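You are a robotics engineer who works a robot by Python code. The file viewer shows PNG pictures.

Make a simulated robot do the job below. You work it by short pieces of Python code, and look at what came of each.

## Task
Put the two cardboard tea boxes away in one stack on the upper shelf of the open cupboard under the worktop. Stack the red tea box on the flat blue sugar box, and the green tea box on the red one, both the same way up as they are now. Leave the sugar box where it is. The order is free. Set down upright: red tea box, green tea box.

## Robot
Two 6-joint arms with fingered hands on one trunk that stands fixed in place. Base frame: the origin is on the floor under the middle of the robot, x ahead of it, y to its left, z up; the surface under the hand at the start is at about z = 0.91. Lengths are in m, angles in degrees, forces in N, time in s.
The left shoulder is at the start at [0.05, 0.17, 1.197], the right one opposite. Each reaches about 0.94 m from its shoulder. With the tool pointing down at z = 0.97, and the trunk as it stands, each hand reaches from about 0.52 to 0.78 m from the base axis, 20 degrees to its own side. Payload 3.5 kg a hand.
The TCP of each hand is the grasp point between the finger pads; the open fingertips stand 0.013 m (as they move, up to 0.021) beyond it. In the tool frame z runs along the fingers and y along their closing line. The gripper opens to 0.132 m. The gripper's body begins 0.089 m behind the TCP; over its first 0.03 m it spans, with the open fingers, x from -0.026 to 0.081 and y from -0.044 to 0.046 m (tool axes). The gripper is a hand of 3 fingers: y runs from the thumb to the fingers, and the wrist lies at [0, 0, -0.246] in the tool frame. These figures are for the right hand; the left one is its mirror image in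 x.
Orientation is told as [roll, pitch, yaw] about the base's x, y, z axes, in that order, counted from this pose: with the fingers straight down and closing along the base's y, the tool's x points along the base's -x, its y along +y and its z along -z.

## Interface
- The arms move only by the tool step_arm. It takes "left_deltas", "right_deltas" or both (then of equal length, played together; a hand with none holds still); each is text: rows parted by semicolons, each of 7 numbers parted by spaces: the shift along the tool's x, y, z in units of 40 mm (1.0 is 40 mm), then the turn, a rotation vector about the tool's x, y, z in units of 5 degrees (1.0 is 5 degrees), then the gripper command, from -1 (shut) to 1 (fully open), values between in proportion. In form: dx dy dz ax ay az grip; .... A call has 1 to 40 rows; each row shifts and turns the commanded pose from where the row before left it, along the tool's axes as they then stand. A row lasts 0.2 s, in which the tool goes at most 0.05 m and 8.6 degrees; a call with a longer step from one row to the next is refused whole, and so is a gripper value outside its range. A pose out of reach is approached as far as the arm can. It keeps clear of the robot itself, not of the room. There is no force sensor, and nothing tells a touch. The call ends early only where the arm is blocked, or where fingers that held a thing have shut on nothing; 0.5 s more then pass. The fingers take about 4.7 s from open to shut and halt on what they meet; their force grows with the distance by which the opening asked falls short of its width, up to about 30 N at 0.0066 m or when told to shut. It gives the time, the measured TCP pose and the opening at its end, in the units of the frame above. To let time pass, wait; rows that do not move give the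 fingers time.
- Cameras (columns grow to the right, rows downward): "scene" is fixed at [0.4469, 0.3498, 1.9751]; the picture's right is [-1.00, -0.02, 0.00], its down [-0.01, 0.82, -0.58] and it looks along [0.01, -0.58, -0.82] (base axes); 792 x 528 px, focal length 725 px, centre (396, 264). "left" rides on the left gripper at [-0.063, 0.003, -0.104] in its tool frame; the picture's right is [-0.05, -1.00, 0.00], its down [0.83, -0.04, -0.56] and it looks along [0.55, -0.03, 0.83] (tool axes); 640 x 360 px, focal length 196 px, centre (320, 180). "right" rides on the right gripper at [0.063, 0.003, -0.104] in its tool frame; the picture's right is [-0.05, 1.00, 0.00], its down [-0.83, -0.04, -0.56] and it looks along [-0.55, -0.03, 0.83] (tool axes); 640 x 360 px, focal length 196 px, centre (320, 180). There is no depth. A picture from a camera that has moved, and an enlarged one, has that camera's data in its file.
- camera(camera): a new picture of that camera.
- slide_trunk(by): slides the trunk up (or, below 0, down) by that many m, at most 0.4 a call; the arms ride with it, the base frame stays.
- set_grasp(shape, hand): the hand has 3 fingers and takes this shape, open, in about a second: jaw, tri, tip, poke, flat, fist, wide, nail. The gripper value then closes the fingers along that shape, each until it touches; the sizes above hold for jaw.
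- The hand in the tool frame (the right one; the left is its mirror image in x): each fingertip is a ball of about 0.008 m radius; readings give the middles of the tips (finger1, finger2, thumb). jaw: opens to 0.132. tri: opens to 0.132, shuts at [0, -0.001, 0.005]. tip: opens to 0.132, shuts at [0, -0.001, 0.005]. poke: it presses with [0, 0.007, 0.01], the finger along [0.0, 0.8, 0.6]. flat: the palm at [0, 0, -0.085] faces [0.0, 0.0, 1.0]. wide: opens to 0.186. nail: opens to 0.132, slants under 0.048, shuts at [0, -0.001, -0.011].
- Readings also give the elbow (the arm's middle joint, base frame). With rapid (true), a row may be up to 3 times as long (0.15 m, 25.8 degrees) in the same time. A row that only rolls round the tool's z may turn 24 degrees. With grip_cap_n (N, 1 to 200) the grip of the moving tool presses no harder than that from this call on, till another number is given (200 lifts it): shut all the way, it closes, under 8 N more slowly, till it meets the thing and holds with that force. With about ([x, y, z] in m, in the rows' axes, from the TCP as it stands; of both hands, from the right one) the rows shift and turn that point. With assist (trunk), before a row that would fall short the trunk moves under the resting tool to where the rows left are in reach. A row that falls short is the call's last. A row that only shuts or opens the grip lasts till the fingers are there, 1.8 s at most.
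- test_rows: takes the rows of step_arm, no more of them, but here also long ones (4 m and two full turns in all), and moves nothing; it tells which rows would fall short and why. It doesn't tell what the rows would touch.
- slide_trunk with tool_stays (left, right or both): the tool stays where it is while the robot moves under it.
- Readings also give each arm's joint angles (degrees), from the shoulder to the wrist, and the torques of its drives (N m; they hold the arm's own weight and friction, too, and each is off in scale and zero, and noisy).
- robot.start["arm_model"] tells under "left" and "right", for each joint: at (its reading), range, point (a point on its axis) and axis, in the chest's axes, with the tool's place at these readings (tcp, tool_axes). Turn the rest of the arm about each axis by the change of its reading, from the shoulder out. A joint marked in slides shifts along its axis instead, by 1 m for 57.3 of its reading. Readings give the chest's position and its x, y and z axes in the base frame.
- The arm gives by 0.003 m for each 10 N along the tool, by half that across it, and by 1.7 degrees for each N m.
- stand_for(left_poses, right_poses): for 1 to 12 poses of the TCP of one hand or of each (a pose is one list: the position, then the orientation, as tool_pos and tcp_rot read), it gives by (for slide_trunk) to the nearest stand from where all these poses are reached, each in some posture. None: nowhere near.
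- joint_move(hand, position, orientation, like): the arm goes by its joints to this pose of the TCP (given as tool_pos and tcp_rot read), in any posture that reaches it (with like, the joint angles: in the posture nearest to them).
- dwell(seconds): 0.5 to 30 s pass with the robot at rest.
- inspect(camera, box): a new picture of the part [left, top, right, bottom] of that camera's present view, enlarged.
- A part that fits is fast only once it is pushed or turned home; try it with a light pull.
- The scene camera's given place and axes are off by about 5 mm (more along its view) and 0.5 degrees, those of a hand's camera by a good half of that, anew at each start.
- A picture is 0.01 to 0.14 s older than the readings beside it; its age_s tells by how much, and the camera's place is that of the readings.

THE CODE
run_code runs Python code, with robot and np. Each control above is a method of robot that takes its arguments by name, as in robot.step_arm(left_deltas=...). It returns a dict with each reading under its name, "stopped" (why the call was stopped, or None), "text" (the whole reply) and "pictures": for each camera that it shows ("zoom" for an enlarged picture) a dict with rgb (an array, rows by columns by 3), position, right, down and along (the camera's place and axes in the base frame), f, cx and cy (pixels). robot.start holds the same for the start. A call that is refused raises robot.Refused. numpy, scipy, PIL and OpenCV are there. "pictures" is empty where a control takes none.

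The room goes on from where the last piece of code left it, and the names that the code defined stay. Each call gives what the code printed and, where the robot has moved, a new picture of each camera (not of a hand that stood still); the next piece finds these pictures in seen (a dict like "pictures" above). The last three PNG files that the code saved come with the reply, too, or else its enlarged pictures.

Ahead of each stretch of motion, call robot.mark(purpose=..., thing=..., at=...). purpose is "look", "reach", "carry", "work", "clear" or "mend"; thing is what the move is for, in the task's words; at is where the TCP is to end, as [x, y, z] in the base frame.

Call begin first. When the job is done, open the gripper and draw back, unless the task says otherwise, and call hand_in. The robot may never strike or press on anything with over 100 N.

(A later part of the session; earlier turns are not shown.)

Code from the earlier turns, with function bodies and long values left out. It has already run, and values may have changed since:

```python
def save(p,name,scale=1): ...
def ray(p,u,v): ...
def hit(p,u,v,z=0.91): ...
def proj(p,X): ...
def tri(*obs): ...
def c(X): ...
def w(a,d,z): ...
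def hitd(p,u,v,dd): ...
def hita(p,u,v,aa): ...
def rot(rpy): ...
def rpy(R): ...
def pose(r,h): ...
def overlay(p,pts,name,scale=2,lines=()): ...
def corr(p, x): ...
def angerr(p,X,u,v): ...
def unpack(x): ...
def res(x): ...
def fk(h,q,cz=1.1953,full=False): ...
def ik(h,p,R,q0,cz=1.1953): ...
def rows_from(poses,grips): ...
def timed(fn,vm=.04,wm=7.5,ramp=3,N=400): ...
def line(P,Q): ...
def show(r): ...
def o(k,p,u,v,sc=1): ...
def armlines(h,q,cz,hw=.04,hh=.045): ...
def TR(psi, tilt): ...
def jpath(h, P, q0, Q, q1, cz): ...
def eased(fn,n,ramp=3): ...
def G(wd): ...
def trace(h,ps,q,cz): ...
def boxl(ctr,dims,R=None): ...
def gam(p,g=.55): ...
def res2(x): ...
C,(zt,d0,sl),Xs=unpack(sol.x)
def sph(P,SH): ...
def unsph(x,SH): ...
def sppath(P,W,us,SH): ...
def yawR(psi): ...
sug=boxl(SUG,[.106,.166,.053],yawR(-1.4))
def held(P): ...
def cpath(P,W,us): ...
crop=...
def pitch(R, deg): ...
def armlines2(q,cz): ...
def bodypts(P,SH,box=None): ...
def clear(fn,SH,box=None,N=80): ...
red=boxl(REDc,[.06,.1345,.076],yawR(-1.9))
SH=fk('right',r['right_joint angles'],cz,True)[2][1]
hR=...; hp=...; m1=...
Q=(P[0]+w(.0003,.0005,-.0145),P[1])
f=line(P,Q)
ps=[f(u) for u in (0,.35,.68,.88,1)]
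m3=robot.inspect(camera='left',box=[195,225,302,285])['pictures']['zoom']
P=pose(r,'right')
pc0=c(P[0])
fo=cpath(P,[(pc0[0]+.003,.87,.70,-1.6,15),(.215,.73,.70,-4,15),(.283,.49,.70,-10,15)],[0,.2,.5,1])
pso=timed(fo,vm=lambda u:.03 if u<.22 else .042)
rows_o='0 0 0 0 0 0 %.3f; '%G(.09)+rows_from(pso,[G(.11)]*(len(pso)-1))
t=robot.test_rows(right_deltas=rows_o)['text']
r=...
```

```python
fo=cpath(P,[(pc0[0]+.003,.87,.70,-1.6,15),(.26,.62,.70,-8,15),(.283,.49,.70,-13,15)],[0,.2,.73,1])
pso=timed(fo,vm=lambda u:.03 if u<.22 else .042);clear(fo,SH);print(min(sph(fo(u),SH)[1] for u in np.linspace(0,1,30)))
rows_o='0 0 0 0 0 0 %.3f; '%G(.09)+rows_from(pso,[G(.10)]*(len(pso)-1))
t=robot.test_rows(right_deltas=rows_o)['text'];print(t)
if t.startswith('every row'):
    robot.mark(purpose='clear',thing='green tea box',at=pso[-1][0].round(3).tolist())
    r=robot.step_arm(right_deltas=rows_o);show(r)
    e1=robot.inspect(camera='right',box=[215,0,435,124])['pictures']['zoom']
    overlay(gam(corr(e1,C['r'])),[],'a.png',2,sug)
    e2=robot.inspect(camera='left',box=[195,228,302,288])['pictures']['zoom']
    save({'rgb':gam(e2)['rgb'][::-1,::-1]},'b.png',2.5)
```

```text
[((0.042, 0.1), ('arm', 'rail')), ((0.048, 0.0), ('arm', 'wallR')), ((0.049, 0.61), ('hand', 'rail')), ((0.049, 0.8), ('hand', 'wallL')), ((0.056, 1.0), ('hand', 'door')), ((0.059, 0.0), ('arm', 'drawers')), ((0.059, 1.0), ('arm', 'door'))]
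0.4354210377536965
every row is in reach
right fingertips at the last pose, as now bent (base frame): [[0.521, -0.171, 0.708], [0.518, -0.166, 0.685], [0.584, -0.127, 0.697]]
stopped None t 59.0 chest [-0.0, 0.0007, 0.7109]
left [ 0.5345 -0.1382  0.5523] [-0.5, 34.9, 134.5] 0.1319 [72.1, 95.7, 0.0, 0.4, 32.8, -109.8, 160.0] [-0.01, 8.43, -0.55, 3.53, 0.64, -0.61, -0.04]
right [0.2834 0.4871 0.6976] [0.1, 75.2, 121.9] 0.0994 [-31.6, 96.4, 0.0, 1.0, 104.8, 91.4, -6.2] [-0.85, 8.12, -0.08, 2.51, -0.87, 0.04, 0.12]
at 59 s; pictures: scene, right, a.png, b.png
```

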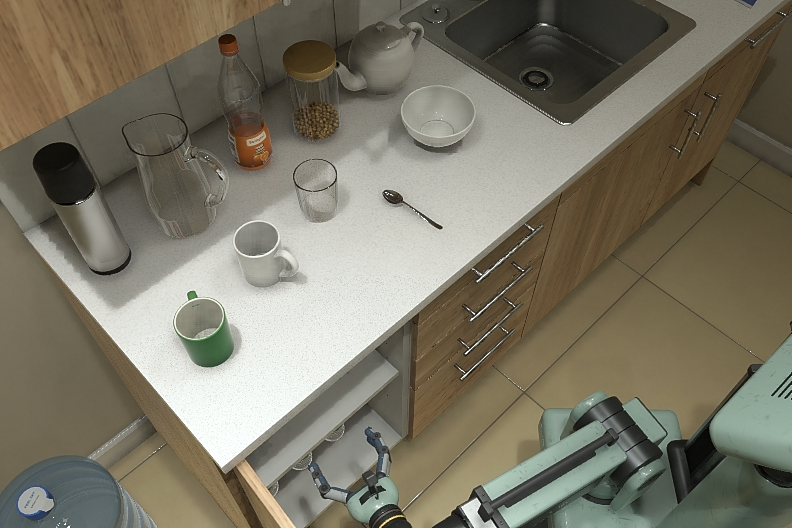

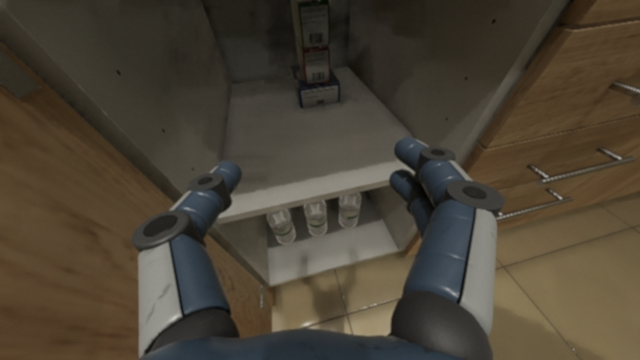

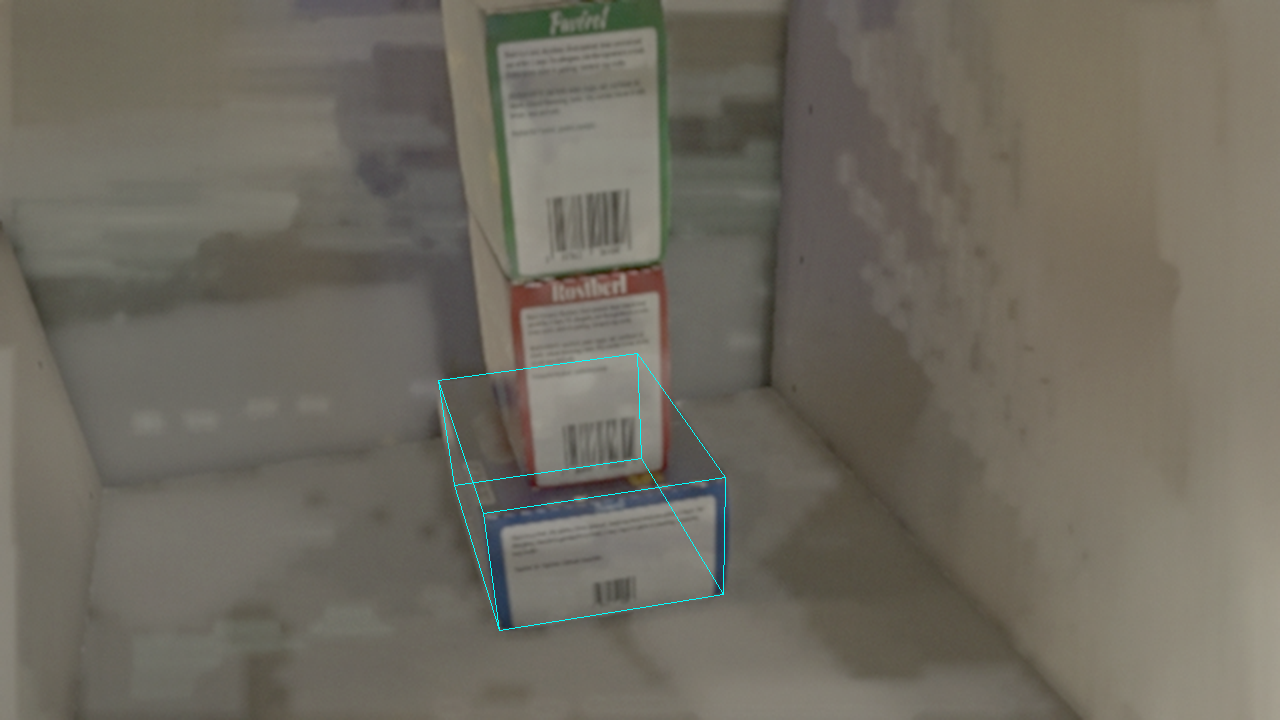

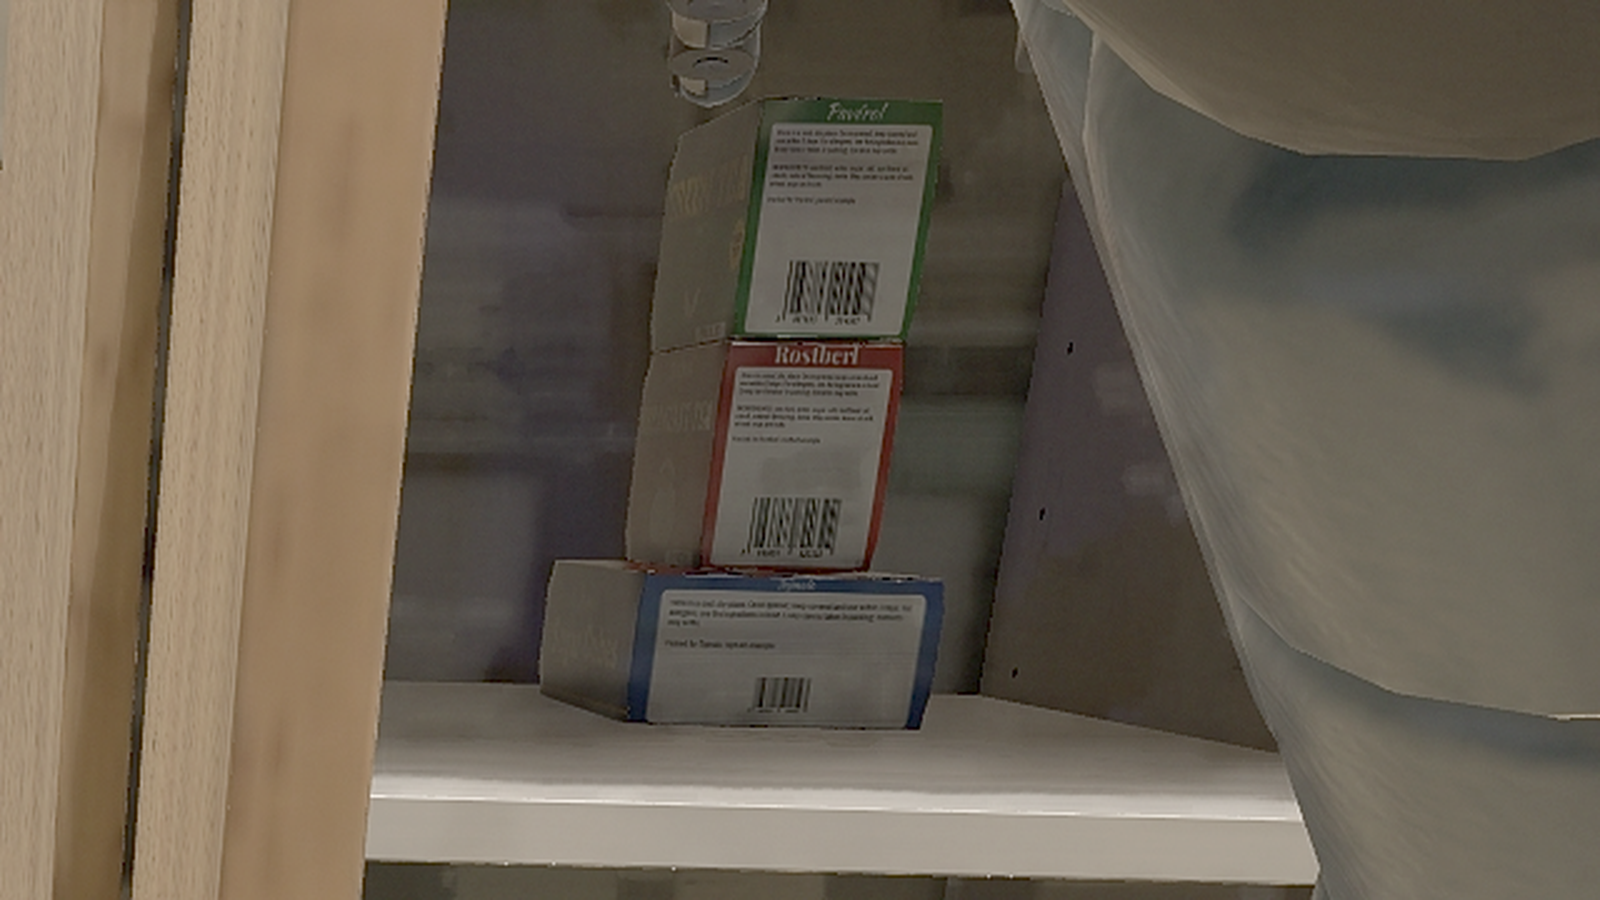

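Request:
hand_in()

```text
Handed in.
```

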